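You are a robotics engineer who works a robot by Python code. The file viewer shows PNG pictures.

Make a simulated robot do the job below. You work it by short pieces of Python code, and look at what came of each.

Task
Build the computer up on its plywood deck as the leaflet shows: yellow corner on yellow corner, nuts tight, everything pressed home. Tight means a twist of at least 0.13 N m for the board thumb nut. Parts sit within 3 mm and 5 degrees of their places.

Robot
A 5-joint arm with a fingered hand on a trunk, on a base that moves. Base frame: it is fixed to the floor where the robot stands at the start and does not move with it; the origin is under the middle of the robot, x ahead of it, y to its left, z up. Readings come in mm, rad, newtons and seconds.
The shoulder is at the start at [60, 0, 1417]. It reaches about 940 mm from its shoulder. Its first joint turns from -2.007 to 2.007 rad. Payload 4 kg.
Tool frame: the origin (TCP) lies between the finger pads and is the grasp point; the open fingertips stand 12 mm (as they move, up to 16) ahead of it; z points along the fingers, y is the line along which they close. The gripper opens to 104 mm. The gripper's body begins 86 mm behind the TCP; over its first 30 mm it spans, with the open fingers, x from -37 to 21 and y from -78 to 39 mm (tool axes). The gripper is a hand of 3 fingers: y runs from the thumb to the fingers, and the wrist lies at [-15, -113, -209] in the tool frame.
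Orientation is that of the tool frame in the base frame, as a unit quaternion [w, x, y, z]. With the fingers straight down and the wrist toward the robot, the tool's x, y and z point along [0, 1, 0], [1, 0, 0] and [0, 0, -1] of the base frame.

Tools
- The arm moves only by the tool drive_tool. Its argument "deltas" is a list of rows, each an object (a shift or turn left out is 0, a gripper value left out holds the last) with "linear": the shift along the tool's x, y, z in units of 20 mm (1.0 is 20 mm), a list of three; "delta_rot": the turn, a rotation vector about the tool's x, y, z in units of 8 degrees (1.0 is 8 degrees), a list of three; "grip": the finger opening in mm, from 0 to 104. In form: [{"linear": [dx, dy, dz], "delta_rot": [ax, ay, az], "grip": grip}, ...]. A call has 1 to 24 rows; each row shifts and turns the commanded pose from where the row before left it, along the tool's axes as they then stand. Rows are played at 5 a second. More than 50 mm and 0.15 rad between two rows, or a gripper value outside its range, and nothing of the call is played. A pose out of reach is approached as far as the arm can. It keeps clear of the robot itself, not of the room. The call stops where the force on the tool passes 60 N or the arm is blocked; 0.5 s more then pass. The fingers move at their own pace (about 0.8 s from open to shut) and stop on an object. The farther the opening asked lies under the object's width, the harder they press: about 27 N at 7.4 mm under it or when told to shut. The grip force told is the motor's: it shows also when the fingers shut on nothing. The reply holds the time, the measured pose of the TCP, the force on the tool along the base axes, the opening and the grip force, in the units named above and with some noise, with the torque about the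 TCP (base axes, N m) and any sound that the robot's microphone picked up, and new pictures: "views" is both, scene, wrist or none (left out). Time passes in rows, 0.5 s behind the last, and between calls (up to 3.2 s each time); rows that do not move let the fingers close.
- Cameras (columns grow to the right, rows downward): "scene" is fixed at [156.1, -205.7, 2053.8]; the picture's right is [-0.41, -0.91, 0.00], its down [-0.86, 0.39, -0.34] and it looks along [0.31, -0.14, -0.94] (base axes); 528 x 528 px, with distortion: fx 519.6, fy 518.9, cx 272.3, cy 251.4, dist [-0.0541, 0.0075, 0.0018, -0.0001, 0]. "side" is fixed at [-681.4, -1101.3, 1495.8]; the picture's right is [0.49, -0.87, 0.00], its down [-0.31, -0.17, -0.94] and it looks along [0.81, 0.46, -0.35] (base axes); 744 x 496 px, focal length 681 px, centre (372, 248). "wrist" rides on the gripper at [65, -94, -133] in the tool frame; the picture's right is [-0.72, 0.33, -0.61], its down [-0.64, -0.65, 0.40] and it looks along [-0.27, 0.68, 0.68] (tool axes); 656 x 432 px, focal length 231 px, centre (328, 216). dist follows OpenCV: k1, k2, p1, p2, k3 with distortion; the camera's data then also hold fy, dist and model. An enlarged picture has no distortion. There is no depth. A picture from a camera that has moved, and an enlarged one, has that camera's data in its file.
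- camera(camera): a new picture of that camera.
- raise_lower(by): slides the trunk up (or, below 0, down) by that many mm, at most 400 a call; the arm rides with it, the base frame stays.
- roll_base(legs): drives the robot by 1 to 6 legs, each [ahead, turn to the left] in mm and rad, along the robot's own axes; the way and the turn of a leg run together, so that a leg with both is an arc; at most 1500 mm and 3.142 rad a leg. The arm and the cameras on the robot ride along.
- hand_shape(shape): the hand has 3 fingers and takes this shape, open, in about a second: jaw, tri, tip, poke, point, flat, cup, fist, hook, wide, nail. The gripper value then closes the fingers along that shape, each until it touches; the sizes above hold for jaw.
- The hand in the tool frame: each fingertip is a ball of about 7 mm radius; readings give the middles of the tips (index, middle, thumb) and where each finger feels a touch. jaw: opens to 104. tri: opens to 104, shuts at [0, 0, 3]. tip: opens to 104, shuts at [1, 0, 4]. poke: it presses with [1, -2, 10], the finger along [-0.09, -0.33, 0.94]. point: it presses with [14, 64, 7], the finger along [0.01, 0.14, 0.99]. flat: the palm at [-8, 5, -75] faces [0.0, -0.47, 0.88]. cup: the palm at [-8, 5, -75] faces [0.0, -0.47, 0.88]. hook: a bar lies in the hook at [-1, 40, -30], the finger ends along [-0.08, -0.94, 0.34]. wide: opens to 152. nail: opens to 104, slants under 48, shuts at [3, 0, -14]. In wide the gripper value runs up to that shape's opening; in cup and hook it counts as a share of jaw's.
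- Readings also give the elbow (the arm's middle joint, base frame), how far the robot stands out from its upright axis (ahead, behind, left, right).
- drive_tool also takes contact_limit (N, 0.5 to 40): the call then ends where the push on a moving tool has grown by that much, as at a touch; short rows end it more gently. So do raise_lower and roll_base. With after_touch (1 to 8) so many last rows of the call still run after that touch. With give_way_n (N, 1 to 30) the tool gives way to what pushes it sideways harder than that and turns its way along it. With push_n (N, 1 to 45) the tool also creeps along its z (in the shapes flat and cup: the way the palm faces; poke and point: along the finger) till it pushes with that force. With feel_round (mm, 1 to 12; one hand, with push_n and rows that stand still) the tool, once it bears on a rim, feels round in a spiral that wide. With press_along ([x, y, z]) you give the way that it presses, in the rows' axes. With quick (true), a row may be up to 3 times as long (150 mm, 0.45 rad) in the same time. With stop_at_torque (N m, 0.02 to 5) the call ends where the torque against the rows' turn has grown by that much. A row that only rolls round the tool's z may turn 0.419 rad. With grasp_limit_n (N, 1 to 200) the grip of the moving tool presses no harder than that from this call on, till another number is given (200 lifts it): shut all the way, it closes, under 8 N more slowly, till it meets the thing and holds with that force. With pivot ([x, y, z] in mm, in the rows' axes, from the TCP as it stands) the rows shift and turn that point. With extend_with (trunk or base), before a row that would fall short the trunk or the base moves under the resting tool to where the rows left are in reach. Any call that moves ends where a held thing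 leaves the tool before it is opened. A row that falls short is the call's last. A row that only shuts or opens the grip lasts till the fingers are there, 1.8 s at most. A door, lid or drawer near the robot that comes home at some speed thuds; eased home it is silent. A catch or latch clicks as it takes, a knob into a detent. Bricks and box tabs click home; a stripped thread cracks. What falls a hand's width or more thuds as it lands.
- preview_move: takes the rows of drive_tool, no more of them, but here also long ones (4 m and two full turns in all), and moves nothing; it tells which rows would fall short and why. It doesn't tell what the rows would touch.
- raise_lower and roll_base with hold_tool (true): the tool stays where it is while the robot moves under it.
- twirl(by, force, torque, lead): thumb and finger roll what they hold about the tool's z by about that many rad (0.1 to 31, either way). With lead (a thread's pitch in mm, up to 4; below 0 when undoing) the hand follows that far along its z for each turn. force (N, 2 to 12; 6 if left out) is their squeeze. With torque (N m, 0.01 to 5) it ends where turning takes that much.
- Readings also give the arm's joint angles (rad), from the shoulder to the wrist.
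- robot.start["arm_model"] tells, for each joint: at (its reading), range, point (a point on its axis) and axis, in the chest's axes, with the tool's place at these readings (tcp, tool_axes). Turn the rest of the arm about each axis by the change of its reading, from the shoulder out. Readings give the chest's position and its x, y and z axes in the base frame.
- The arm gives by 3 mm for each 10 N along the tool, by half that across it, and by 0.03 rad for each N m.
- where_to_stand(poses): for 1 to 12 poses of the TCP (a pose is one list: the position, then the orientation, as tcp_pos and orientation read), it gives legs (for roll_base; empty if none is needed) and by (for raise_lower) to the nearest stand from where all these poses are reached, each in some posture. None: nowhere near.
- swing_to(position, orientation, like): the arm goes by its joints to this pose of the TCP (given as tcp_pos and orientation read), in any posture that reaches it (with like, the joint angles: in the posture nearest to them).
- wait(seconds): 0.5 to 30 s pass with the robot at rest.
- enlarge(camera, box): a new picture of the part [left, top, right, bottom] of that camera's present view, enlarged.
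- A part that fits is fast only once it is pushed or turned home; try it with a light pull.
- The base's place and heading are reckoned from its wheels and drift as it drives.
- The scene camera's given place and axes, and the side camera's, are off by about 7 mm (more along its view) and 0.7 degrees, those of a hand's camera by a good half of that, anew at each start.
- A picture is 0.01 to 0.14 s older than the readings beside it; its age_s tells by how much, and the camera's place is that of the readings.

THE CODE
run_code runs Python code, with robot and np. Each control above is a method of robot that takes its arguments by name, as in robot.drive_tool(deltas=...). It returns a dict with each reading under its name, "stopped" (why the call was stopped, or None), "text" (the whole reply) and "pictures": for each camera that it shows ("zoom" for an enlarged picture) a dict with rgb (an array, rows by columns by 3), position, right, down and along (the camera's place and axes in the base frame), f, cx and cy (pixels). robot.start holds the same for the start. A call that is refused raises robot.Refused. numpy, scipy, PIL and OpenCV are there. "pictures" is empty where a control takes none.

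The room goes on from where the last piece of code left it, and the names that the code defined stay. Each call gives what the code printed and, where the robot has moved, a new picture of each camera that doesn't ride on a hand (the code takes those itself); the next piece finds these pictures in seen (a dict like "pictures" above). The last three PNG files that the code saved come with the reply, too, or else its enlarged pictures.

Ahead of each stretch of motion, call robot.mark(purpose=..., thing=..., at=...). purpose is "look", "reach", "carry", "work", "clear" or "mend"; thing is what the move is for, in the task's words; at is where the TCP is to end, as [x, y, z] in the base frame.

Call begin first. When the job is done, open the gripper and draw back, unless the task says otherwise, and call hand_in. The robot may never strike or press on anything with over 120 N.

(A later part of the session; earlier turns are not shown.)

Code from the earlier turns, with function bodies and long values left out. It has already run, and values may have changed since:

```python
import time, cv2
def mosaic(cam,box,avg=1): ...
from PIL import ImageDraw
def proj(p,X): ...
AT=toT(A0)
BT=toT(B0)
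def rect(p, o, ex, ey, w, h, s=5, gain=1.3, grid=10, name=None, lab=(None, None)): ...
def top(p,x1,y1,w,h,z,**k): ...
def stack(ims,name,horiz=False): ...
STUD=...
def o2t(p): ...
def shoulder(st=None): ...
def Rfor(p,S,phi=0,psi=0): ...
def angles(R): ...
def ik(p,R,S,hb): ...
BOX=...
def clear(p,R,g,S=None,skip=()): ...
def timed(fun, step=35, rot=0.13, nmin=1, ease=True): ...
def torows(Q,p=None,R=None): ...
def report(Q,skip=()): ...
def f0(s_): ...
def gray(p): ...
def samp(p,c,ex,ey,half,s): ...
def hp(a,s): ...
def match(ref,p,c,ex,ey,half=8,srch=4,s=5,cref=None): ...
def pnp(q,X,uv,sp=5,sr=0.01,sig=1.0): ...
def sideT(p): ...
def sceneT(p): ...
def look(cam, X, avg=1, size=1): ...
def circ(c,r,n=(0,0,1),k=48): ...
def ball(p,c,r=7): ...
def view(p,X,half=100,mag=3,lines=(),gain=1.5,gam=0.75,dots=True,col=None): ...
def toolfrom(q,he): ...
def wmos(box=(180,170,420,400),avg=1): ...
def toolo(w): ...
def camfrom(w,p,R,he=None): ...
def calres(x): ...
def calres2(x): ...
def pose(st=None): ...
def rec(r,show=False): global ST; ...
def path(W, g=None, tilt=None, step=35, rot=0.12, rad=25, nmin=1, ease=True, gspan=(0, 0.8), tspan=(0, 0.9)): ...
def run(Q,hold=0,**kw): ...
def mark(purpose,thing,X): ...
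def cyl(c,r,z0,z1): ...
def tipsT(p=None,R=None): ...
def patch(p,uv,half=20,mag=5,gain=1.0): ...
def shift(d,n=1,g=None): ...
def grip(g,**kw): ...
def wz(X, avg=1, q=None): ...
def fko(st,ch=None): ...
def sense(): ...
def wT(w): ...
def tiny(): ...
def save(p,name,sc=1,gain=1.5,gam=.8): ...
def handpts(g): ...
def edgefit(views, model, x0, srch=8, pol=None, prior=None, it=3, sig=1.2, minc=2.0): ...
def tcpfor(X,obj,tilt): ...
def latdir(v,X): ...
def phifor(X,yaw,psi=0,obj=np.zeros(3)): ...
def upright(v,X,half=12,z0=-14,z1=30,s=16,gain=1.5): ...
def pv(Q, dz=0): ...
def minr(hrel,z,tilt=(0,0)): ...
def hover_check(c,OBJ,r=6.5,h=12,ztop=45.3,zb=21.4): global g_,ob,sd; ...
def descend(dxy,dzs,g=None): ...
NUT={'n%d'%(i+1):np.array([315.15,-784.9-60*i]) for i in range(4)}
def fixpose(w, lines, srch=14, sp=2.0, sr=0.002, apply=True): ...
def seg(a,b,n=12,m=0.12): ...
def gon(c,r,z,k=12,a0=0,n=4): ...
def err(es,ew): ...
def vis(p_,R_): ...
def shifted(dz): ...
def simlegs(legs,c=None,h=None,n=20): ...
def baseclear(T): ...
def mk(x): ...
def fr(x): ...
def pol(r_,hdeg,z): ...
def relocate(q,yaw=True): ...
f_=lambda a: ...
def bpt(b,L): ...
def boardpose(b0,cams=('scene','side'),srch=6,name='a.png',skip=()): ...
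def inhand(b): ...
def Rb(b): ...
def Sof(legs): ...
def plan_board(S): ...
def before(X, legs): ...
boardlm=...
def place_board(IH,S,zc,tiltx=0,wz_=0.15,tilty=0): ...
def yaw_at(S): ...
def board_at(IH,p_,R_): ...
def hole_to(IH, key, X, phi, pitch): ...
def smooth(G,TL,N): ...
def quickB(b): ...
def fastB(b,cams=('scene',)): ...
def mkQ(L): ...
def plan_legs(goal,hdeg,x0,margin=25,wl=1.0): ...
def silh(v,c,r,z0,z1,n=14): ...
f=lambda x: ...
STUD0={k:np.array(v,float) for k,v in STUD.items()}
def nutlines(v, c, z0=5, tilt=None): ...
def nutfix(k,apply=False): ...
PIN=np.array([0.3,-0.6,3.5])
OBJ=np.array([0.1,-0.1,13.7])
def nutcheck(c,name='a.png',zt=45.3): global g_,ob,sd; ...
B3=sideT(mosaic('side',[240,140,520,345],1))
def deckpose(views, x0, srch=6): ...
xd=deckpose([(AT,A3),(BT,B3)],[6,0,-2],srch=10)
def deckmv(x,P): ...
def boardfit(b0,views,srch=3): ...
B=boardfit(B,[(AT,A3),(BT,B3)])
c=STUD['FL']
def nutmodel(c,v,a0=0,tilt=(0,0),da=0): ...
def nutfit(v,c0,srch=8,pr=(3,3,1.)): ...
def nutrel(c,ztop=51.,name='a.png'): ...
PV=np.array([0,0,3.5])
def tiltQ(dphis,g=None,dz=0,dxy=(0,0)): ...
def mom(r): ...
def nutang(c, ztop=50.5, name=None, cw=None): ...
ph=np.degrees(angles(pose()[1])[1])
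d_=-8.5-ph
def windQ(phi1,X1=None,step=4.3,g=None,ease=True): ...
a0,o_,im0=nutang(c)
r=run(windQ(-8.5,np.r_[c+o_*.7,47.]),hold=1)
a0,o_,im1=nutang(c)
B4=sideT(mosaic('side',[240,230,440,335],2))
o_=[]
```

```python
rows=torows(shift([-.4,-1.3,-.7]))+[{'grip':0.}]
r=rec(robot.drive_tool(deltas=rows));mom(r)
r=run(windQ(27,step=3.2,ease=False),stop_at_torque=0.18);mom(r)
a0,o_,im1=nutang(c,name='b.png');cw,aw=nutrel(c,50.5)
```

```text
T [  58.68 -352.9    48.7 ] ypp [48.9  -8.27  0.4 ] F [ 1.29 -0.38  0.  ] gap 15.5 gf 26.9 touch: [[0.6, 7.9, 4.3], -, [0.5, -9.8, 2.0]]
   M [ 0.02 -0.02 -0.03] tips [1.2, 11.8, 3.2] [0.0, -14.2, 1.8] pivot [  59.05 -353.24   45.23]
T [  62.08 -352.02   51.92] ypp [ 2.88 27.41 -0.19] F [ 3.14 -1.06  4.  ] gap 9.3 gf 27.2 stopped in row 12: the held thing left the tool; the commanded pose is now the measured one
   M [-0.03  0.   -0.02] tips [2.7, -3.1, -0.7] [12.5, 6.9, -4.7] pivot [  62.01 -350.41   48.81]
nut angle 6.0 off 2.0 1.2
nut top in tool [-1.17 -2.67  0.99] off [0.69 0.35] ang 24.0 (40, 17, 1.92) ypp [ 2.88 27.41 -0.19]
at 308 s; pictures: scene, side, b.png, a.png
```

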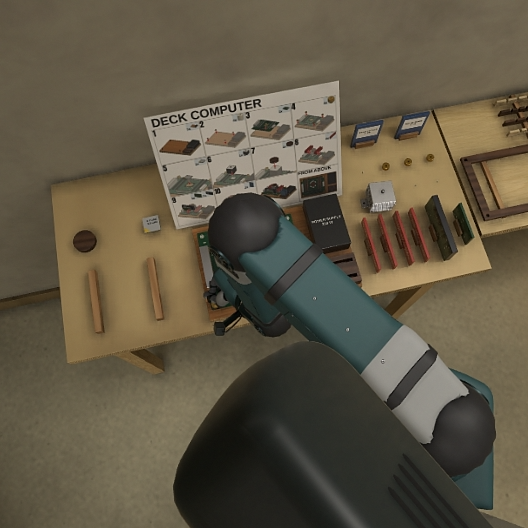

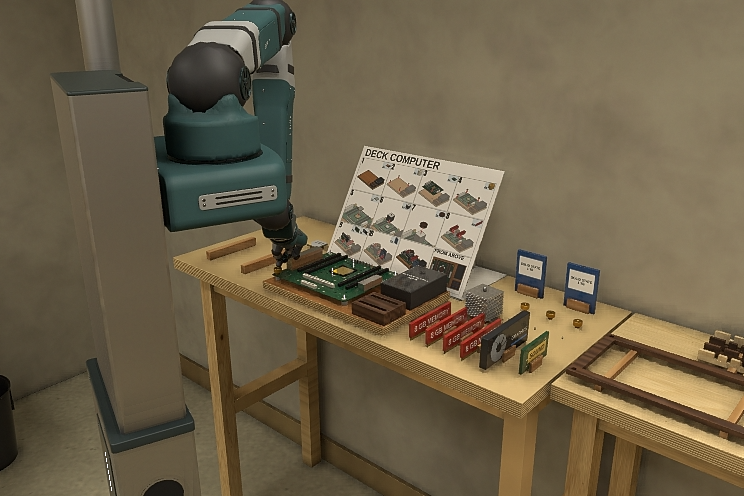

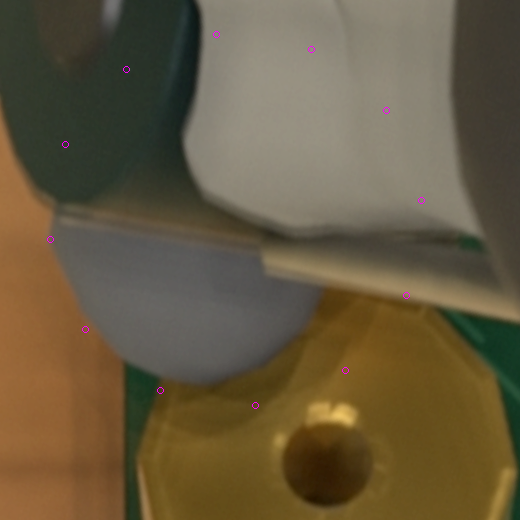

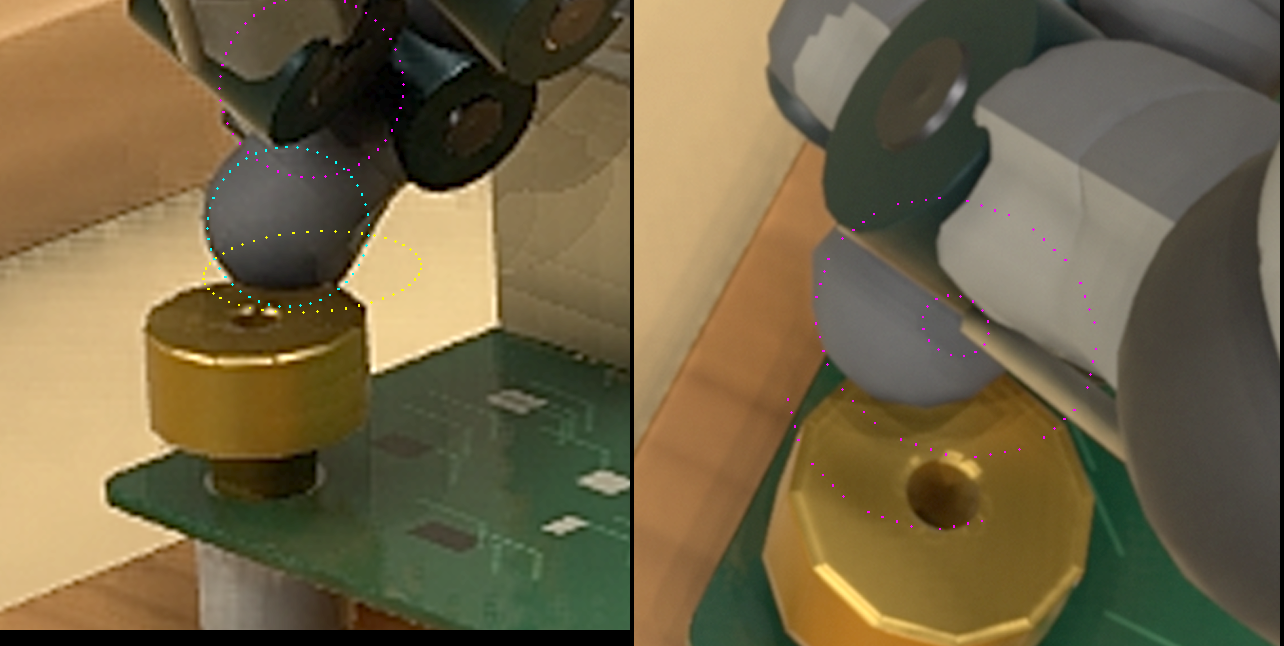

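```python
n2=np.r_[NUT['n2'],10.8];G=tcpfor(n2,PIN,(0,0));H=G+[2,0,45];p0,R0=pose()
mark('reach','board thumb nut',G)
Q=path([p0+[0,0,55],p0+[60,-90,75],H+[-35,15,62],H+[0,0,25],H],g=27,tilt=(0,0),step=45,rad=40,gspan=(.04,.3),tspan=(.05,.6));report(Q[2:]);print(pv(Q))
run(Q,hold=1)
A3=sceneT(mosaic('scene',[180,170,380,335],1));B3=sideT(mosaic('side',[240,230,470,345],1));gray(A3);gray(B3)
def updeck(guess,srch=6):
    global xd,B
    old=xd;xd=deckpose([(AT,A3),(BT,B3)],guess,srch=srch)
    for k in STUD0: STUD[k]=deckmv(xd,STUD0[k])[:2]
    m_=np.mean(list(STUD.values()),0);B=boardfit(np.r_[m_,35.6,0,0,np.degrees(xd[2]/100)],[(AT,A3),(BT,B3)]);print('board off studs',B[:2]-m_,B[5]-np.degrees(xd[2]/100),STUD)
updeck([0,-5,1],10)
top(A3,270,-315,390,270,35.6,s=4,grid=20).save('a.png')
```

```text
rows 14 clear (14.0, 'ssd', 4, 13) | q (array([-0.8 ,  0.94,  1.38, -0.89, -0.  ]), array([ 0.01,  1.3 ,  2.25, -0.18,  0.63]), 584)
every row is in reach
T [ 316.02 -844.16   58.68] ypp [-20.56  -0.18   0.12] F [ 0.41 -0.03  0.2 ] gap 28.4 gf 0.1
deck [ 0.14 -5.52  0.99] 0.567395034580099 ['psu', 'psu', 'bay', 'bay', 'bay2', 'bay2', 'bay3', 'bay3', 'bay4', 'bay4', 'deckFL', 'deckFL', 'deckFR', 'psuFL'] 0.2
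board [ 134.91 -460.2    35.6     0.      0.      0.32] 45 0.11
board off studs [0.22 0.11] -0.24477064434582285 {'FL': array([  48.67, -357.16]), 'BL': array([ 218.66, -355.48]), 'FR': array([  50.73, -565.15]), 'BR': array([ 220.72, -563.47])}
at 312 s; pictures: scene, side, a.png
```

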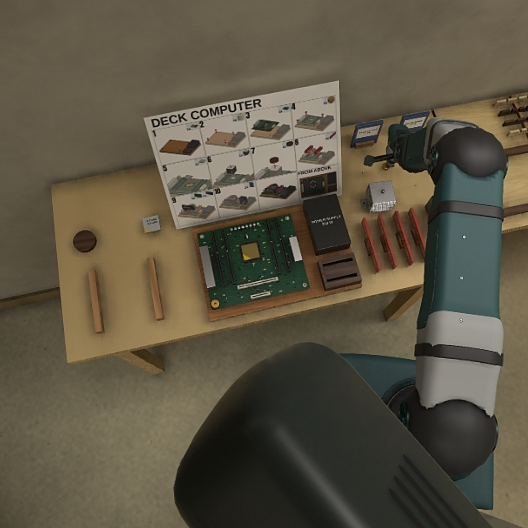

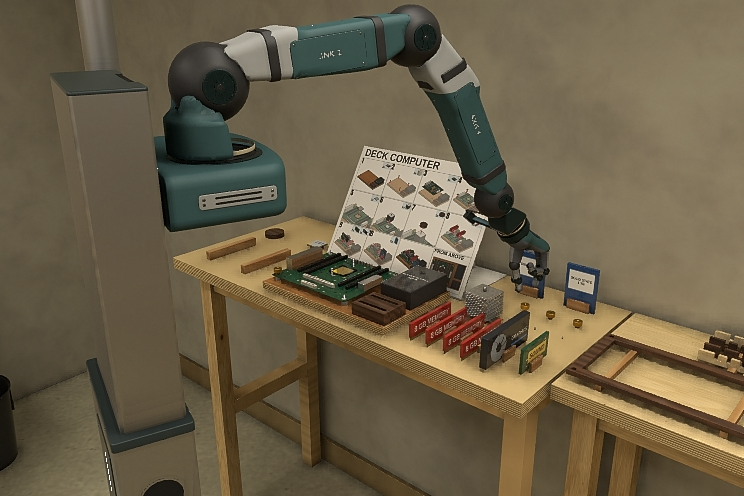

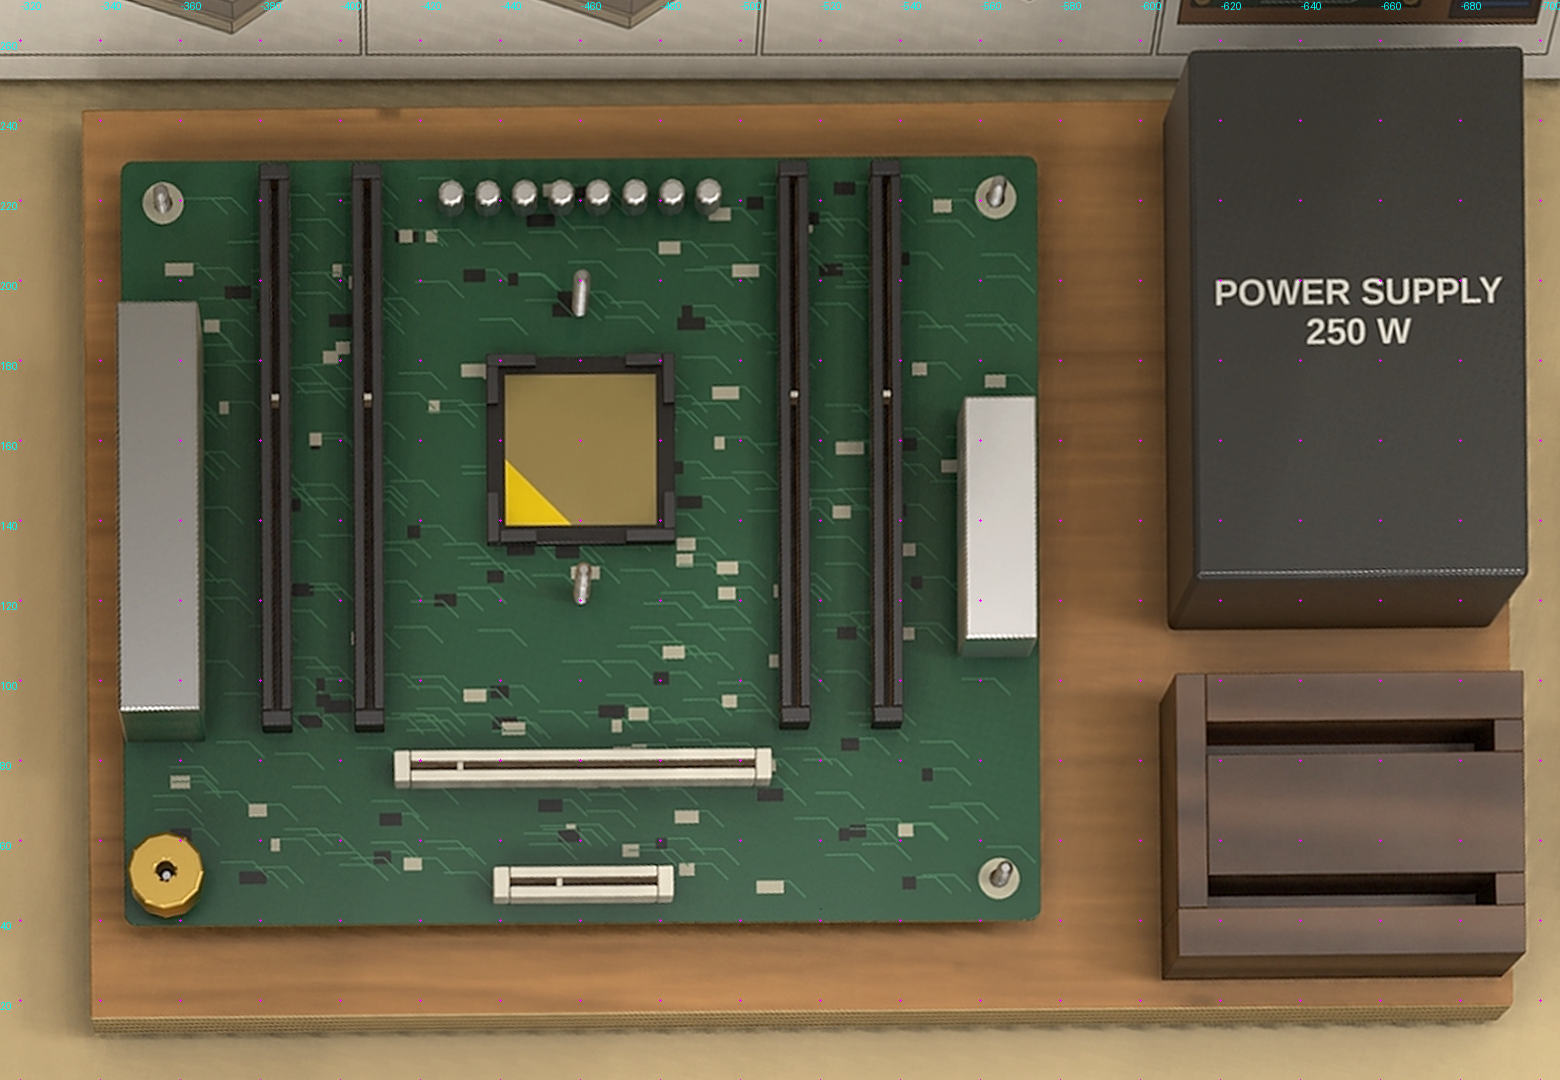

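```python
BOX['psu']=([116,-692,0],[247,-607,66]);BOX['bay']=([27,-692,0],[99,-606,48]);BOX['io']=([85,-367,0],[186,-346,62.7]);BOX['board']=([40,-575,0],[231,-345,43])
def nutpick_fix(k):
    c_=NUT[k];v=wz([*c_,12],avg=2)
    x,inf=edgefit([v],lambda x,vi:nutmodel(np.r_[c_+x,15.1],v),np.zeros(2),srch=18,prior=[5,5],it=4)
    print('nut off',x,inf,'tcp reading off',o2t(ST['tcp_pos'])-pose()[0]);view(v,[*c_,12],130,2,[np.vstack(nutmodel(np.r_[c_+x,15.1],v))]).save('b.png');return x
x=nutpick_fix('n2')
G=tcpfor(np.r_[NUT['n2']+x,10.9],PIN,(0,0))
r=run(path([G+[0,0,15],G+[-.3,0,-.5]],tilt=(0,0),step=20,rad=10),hold=1)
x=nutpick_fix('n2');p_,R_=pose();print('nut in tool',R_.T@(np.r_[NUT['n2']+x,15.1]-p_))
s1=look('side',p_,avg=2);TP=tipsT();view(s1,p_,70,5,[ball(s1,TP[2],7.8),ball(s1,TP[0],6.8),circ([*NUT['n2'],15.1],9.2)]).save('a.png')
```

```text
nut off [-1.87  1.41] (80, 48, 0.94) tcp reading off [-0.98 -0.64 -0.72]
T [ 314.91 -845.13   14.17] ypp [-20.58  -0.24   0.07] F [-0.16 -0.23 -0.2 ] gap 28.4 gf 0.1
nut off [-0.15 -0.12] (79, 40, 1.16) tcp reading off [-2.21  2.04 -1.81]
nut in tool [ 0.12  0.05 -0.93]
at 313 s; pictures: scene, side, b.png, a.png
```

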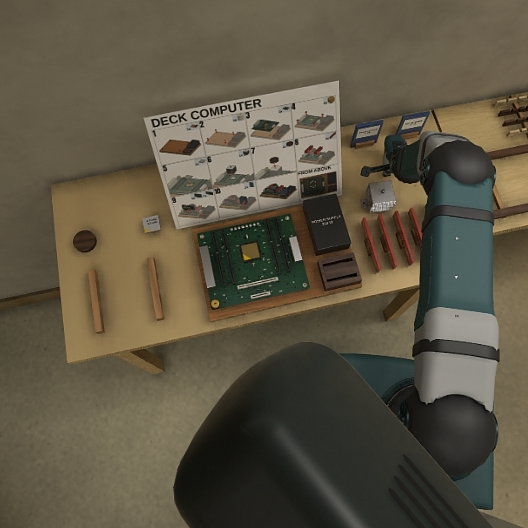

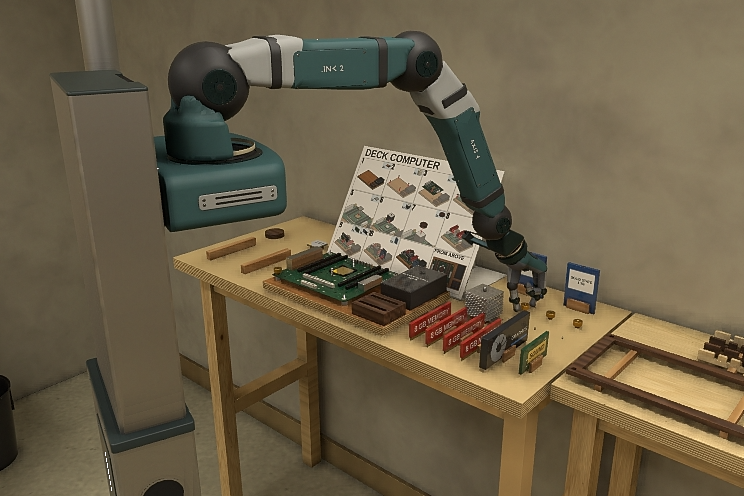

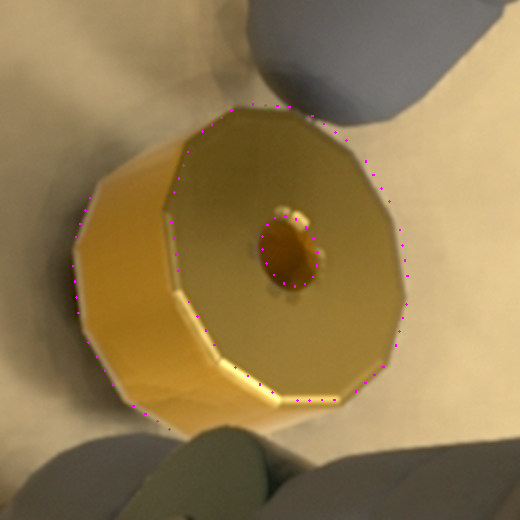

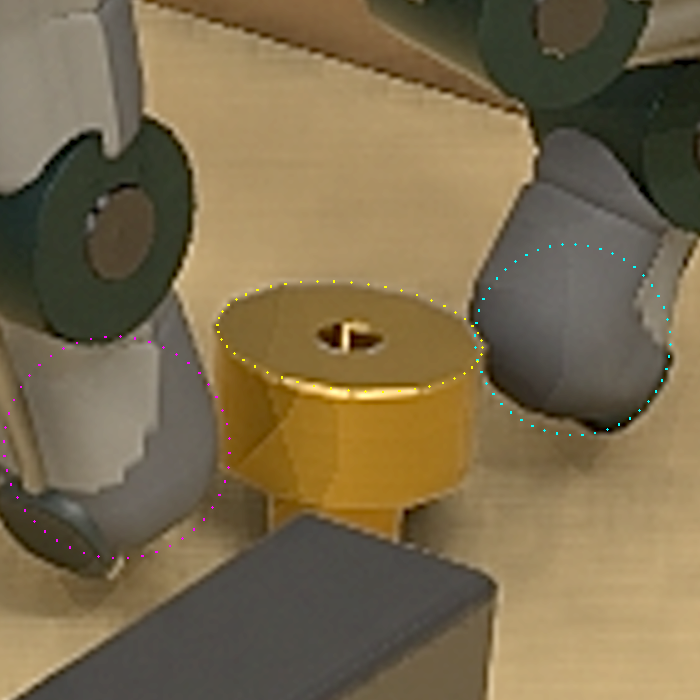

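```python
def nutcarry(key,via=()):
    global c
    r=grip(12,grasp_limit_n=4);print(r['fingertips'])
    if not 15<r['finger_gap']<20: return
    c=STUD[key];G=tcpfor(np.r_[c,45.3+5],OBJ,(0,0));mark('carry','board thumb nut',G-[0,0,13]);p0,R0=pose()
    Q=descend([0,0],[-4,-12])
    Q+=[q for q in path([np.r_[p0[:2],112]]+list(via)+[G+[0,-10,48],G+[0,0,16],G],tilt=(0,0),step=42,rad=40) if not(np.linalg.norm(q[0][:2]-p0[:2])<3 and q[0][2]<p0[2]+20)]
    report(Q[3:]);print(pv(Q));run(Q,hold=1);nutcheck(c)
OBJ=np.array([0.1,-0.1,13.3])
nutcarry('BR',[[245,-735,112]])
```

```text
T [ 314.24 -844.93   13.81] ypp [-20.58  -0.24   0.07] F [-0.24  0.77  0.4 ] gap 15.1 gf 3.9 mean force: [-0.06, -0.01, 0.17] touch: [[0.7, 9.4, 4.2], -, [0.2, -7.1, 2.8]]
[[0.8, 15.2, 3.6], [-7.6, -4.5, -50.9], [-0.2, -13.2, 2.9]]
rows 11 clear (9.7, 'board', 0, 10) | q (array([-0.45,  1.01,  1.42, -0.54, -0.01]), array([ 0.02,  1.26,  1.97, -0.18,  0.  ]), 575)
every row is in reach
T [ 223.24 -563.83   63.76] ypp [ 5.38  0.31 -0.28] F [0.39 0.07 0.  ] gap 14.1 gf 4.3 touch: [[1.3, 9.6, 4.0], -, [0.1, -7.1, 3.3]]
obj [ 223.19 -563.67   50.46] [ 2.48 -0.2 ] ns [ 0.64 -0.77] nw [-0.51 -0.86]
at 318 s; pictures: scene, side, a.png
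```

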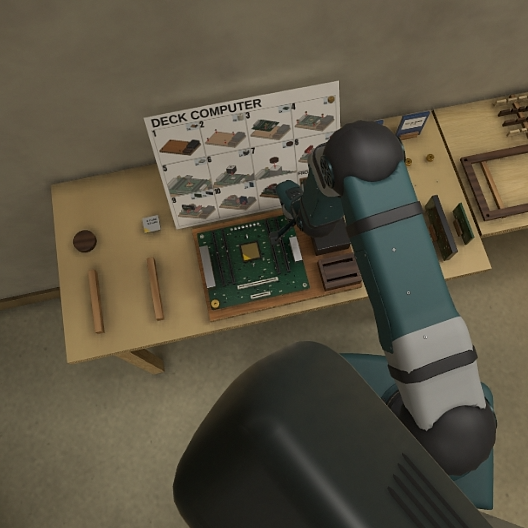

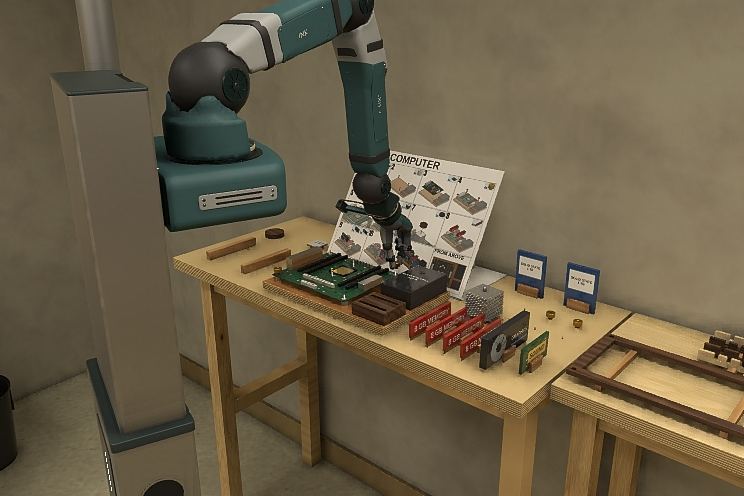

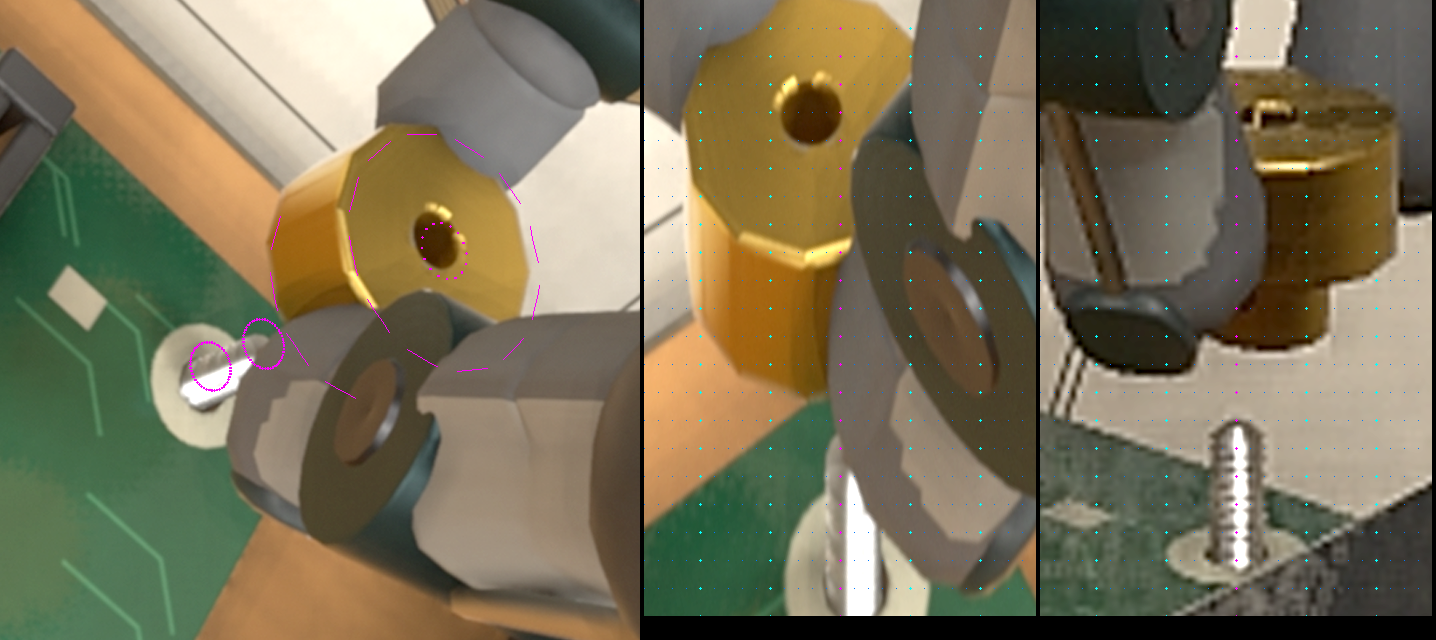

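```python
e_=err(2.15,-2.8);print(e_)
r=run(shift([-e_[0]-.3,-e_[1],-4],2),hold=1);nutcheck(c)
```

```text
[4.27 0.74]
T [ 218.97 -564.23   60.18] ypp [ 5.39  0.31 -0.33] F [-0.41  0.03 -0.2 ] gap 14.1 gf 3.7 touch: [[0.4, 9.7, 4.4], -, [-1.0, -6.4, 3.0]]
obj [ 218.93 -564.06   46.89] [-1.79 -0.59] ns [ 0.64 -0.77] nw [-0.51 -0.86]
at 318 s; pictures: scene, side, a.png
```

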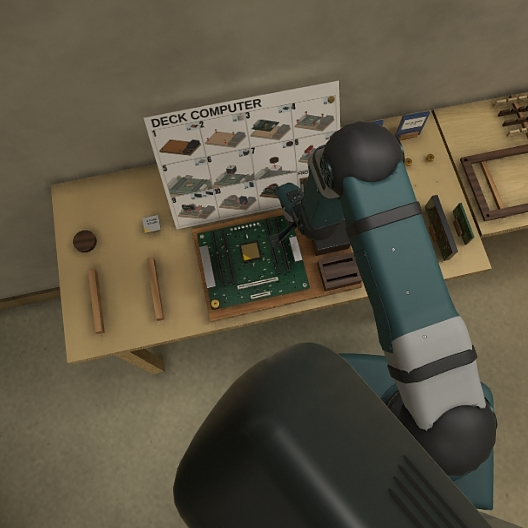

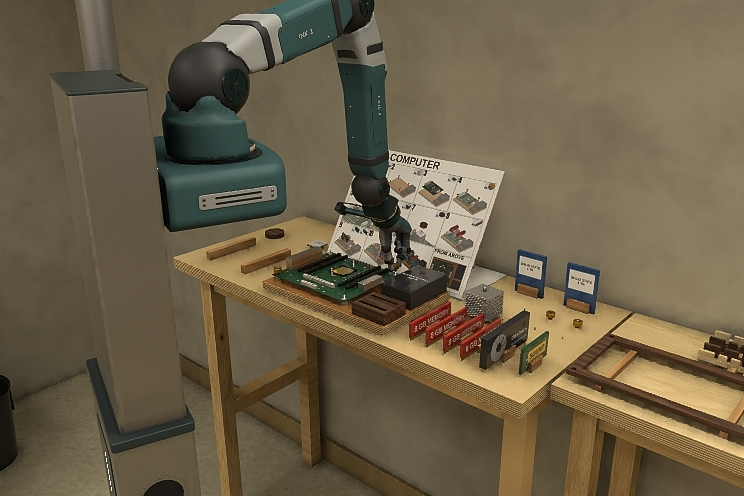

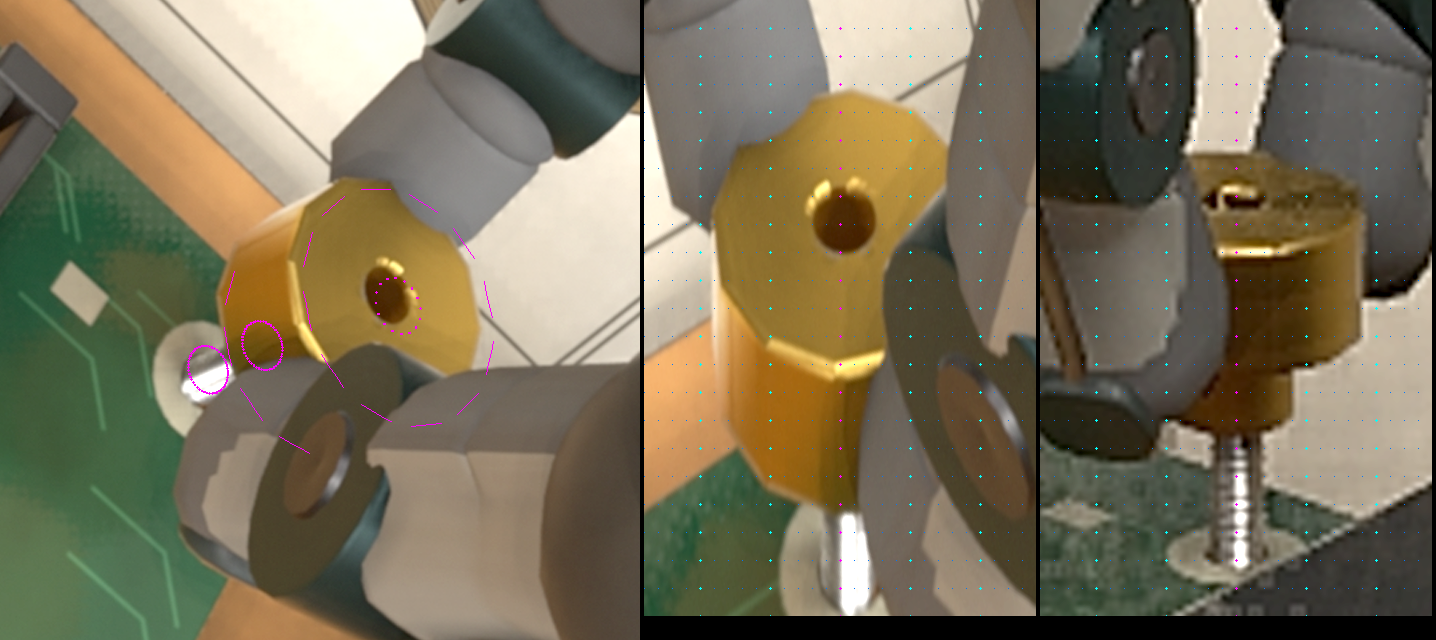

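```python
r=run(descend([0,0],[1.5,3,4.5,6,7.5,9,10.5]),contact_limit=2)
nutcheck(c,'b.png');z0=pose()[0][2]
if r['stopped'] and z0<54:
    mark('work','board thumb nut',pose()[0]-[0,0,2])
    r=rec(robot.twirl(by=31,force=12,lead=0.55));print([l for l in r['text'].split('\n') if l.startswith(('fingers','strokes','stopped'))])
    nutcheck(c)
```

```text
T [ 219.41 -564.22   52.98] ypp [ 5.38  0.31 -0.33] F [ 0.36 -0.85 -1.  ] gap 14.0 gf 3.9 touch: [[1.4, 10.4, 3.8], -, [0.1, -6.8, 4.2]] stopped in row 7: the force on the tool changed by as much as was asked; the commanded pose now lies on the row's line, as far along as the tool got
obj [ 219.37 -564.05   39.68] [-1.35 -0.58] ns [ 0.64 -0.77] nw [-0.51 -0.86]
T [ 218.28 -564.34   50.63] ypp [ 5.38  0.31 -0.28] F [-0.87 -0.26  0.5 ] gap 24.5 gf 0.1 fingers rolled: 22.235 strokes: 29 stopped: it turns too hard, or the strokes slip, at about 0.06 N m
['fingers rolled: 22.235', 'strokes: 29', 'stopped: it turns too hard, or the strokes slip, at about 0.06 N m']
obj [ 218.23 -564.18   37.33] [-2.49 -0.71] ns [ 0.64 -0.77] nw [-0.51 -0.86]
at 378 s; pictures: scene, side, b.png, a.png
```

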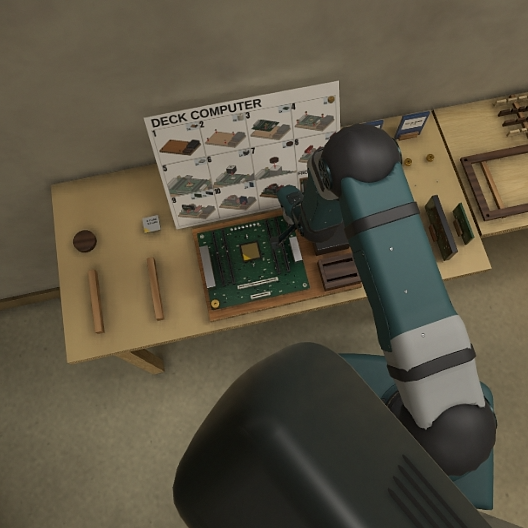

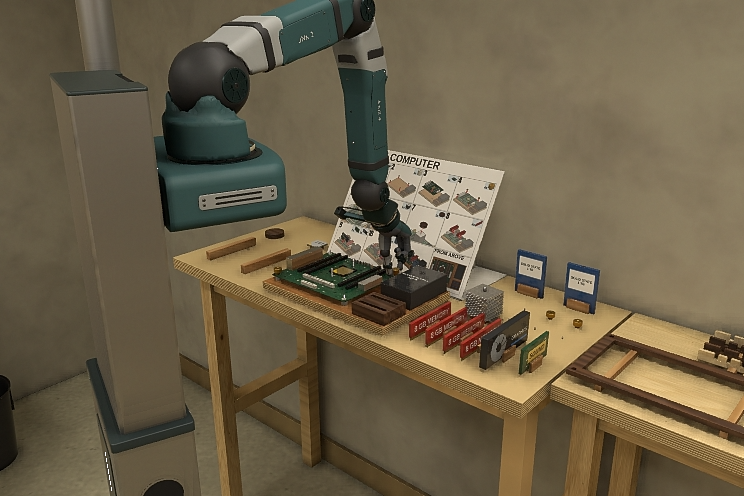

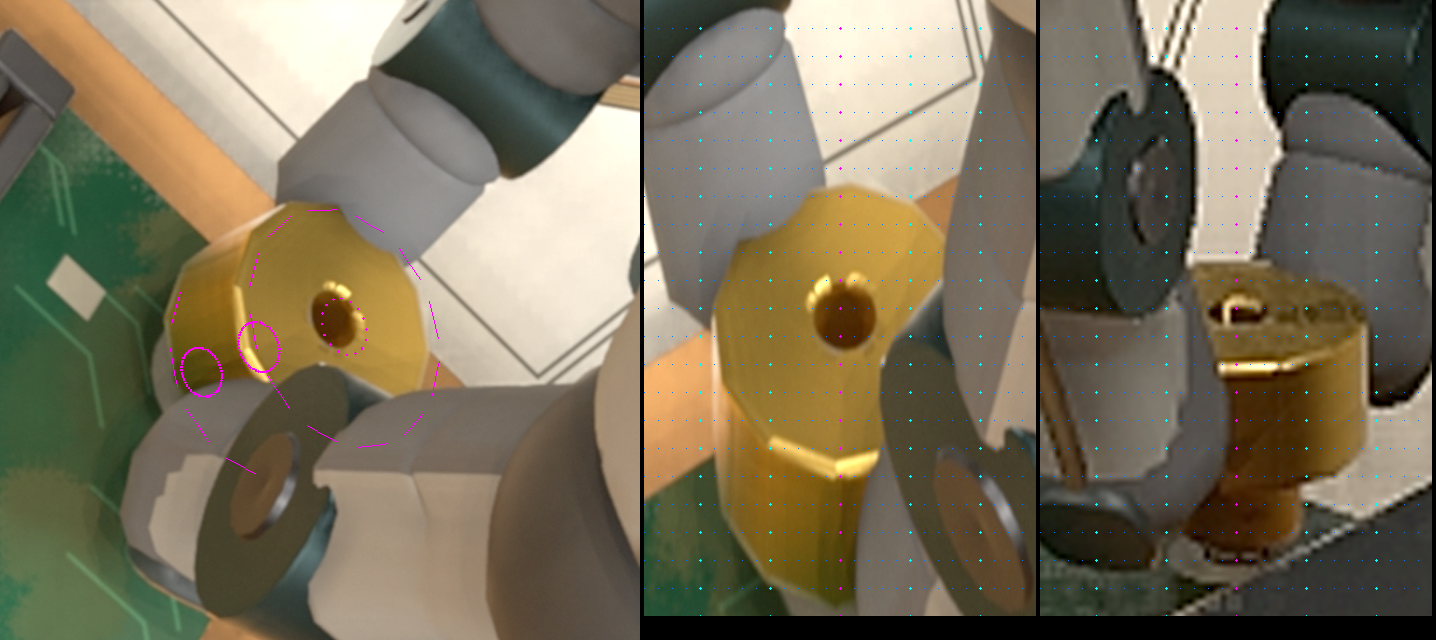

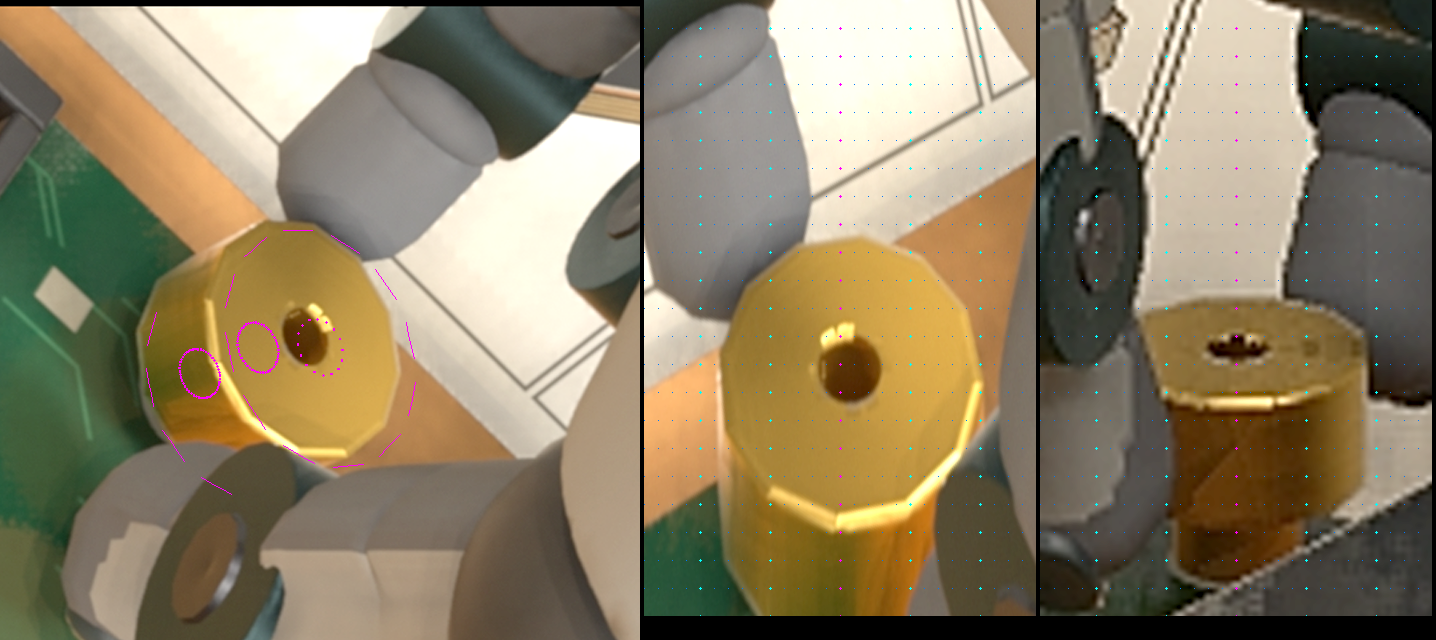

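```python
a0,o_,im0=nutang(c)
r=rec(robot.twirl(by=2.5,force=12,lead=0.1))
a1,o_,im1=nutang(c);stack([im0,im1],'a.png',True)
```

```text
nut angle 25.0 off -1.4 -0.0
T [ 218.38 -564.4    50.63] ypp [ 5.37  0.31 -0.28] F [ 1.37 -0.26 -0.3 ] gap 24.2 gf 0.1 mean force: [0.74, -0.14, 0.16] fingers rolled: 2.356 strokes: 4 stopped: it turns too hard, or the strokes slip, at about 0.08 N m
nut angle 17.0 off -1.6 0.4
at 388 s; pictures: scene, side, a.png
```

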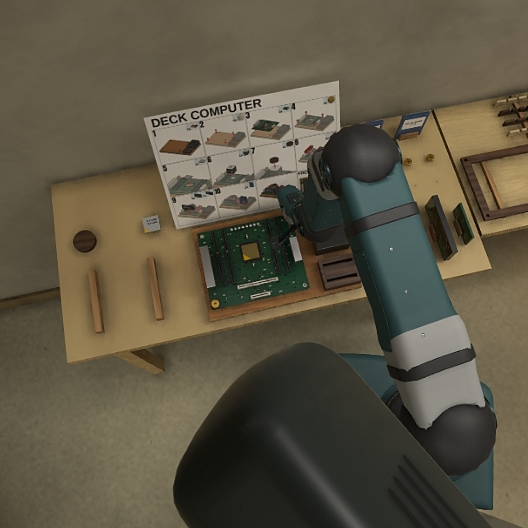

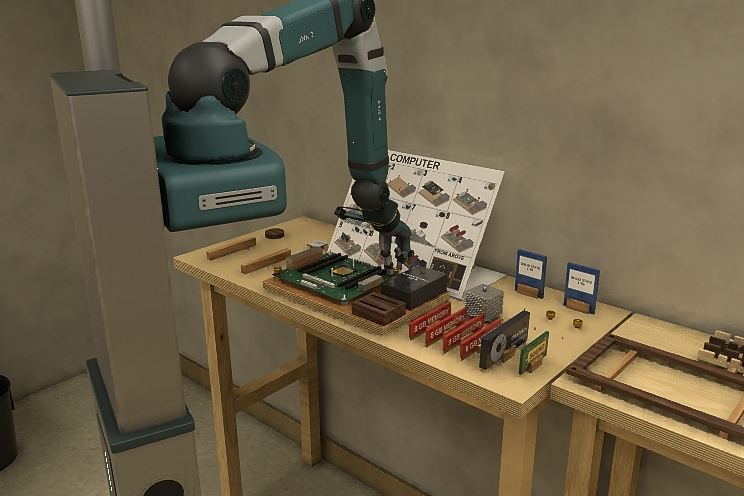

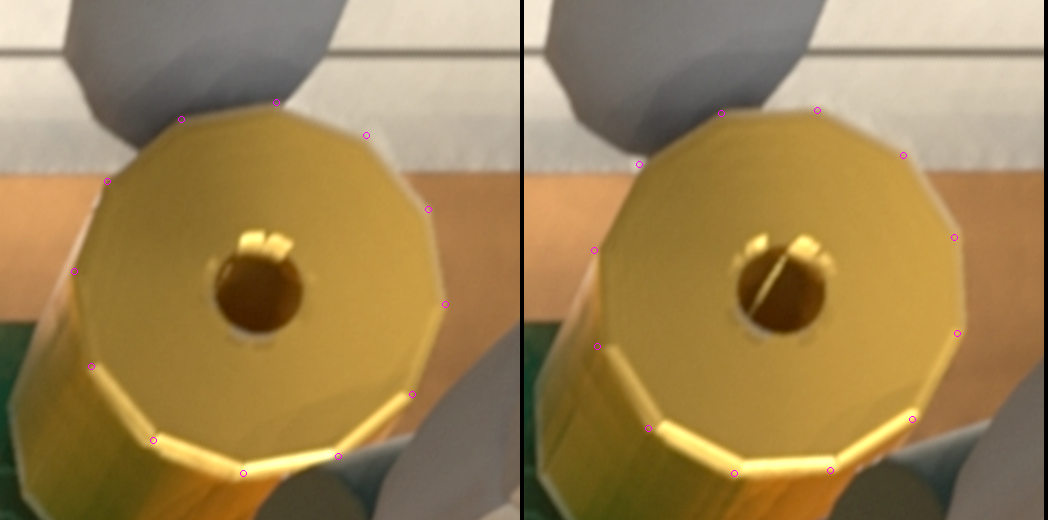

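```python
def nutreach(k,via=()):
    G=tcpfor(np.r_[NUT[k],10.8],PIN,(0,0));H=G+[1,0,35];p0,R0=pose()
    mark('reach','board thumb nut',G)
    Q=path([p0+[0,0,55]]+list(via)+[H+[-20,12,62],H+[0,0,22],H],g=28,tilt=(0,0),step=45,rad=40,gspan=(.2,.5));report(Q[1:]);print(pv(Q))
    run(Q,hold=1);x=nutpick_fix(k)
    G=tcpfor(np.r_[NUT[k]+.6*x,10.9],PIN,(0,0))
    r=run(path([G+[0,0,12],G+[-.3,0,-.5]],tilt=(0,0),step=18,rad=10),hold=1)
    x=nutpick_fix(k);p_,R_=pose();print('nut in tool',R_.T@(np.r_[NUT[k]+x,15.1]-p_))
    s1=look('side',p_,avg=2);TP=tipsT();view(s1,p_,70,5,[ball(s1,TP[2],7.8),ball(s1,TP[0],6.8),circ([*NUT[k],15.1],9.2)]).save('a.png')
nutreach('n3',[[240,-720,112]])
A3=sceneT(mosaic('scene',[180,170,380,335],1));B3=sideT(mosaic('side',[240,230,470,345],1));gray(A3);gray(B3);updeck(xd,4)
```

```text
rows 11 clear (15.2, 'ssd', 4, 10) | q (array([-0.4 ,  1.02,  1.24, -0.51, -0.  ]), array([ 0.1 ,  1.37,  1.97, -0.12,  0.01]), 607)
every row is in reach
T [ 317.32 -904.76   50.76] ypp [-25.66  -0.    -0.11] F [ 0.06 -0.9   0.4 ] gap 25.3 gf 0.0
nut off [-1.1  1.1] (72, 41, 1.19) tcp reading off [-0.51  0.34 -0.89]
T [ 314.83 -905.15   14.3 ] ypp [-25.63  -0.11  -0.22] F [0.3  0.05 0.4 ] gap 25.3 gf 0.0
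nut off [-0.28 -0.3 ] (78, 43, 1.04) tcp reading off [-1.26  0.05 -0.63]
nut in tool [-0.02  0.06 -0.8 ]
deck [ 0.13 -5.53  0.99] 0.5643683582537533 ['psu', 'psu', 'bay', 'bay', 'bay2', 'bay2', 'bay3', 'bay3', 'bay4', 'bay4', 'deckFL', 'deckFL', 'deckFR', 'psuFL'] 0.2
board [ 134.77 -460.27   35.6     0.      0.      0.28] 43 0.1
board off studs [0.09 0.06] -0.2815258772366511 {'FL': array([  48.66, -357.17]), 'BL': array([ 218.66, -355.5 ]), 'FR': array([  50.71, -565.16]), 'BR': array([ 220.7 , -563.49])}
at 392 s; pictures: scene, side, b.png, a.png
```

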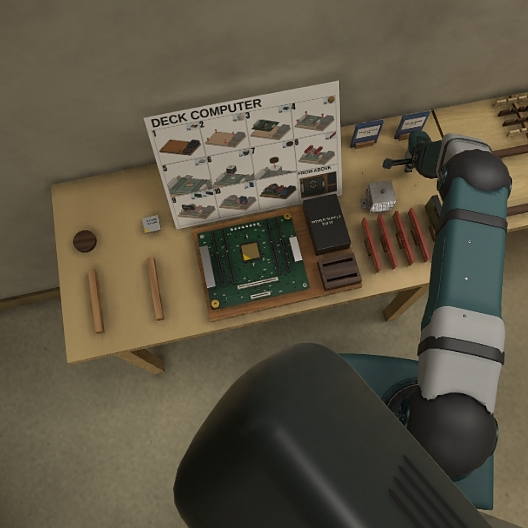

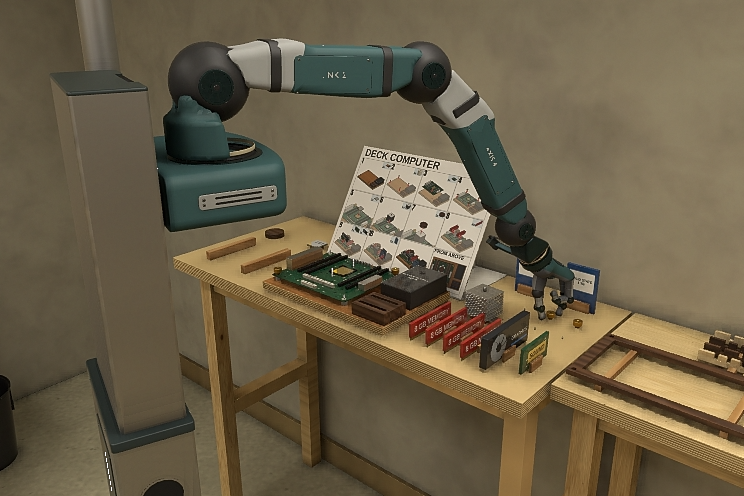

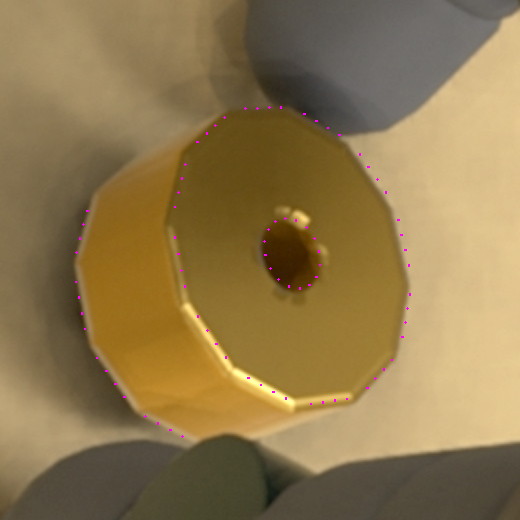

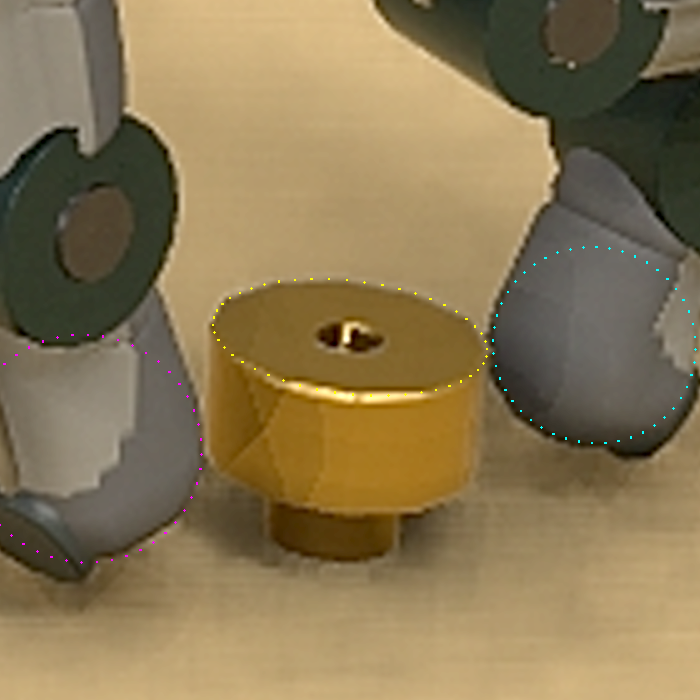

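```python
BOX['io']=([85,-367,0],[184.6,-346,62.7])
OBJ=np.array([0.1,1.6,13.5])
nutcarry('BL',[[235,-740,112],[205,-520,112]])
```

```text
T [ 314.93 -905.14   14.3 ] ypp [-25.63  -0.11  -0.22] F [-0.06 -0.82  0.2 ] gap 12.6 gf 2.9 mean force: [0.42, -0.42, 0.32] touch: [[-0.2, 8.1, 4.2], -, [-0.3, -9.9, 2.6]]
[[-0.3, 13.4, 4.5], [-9.3, -3.3, -50.9], [0.2, -16.1, 2.8]]
at 394 s; pictures: scene, side
```

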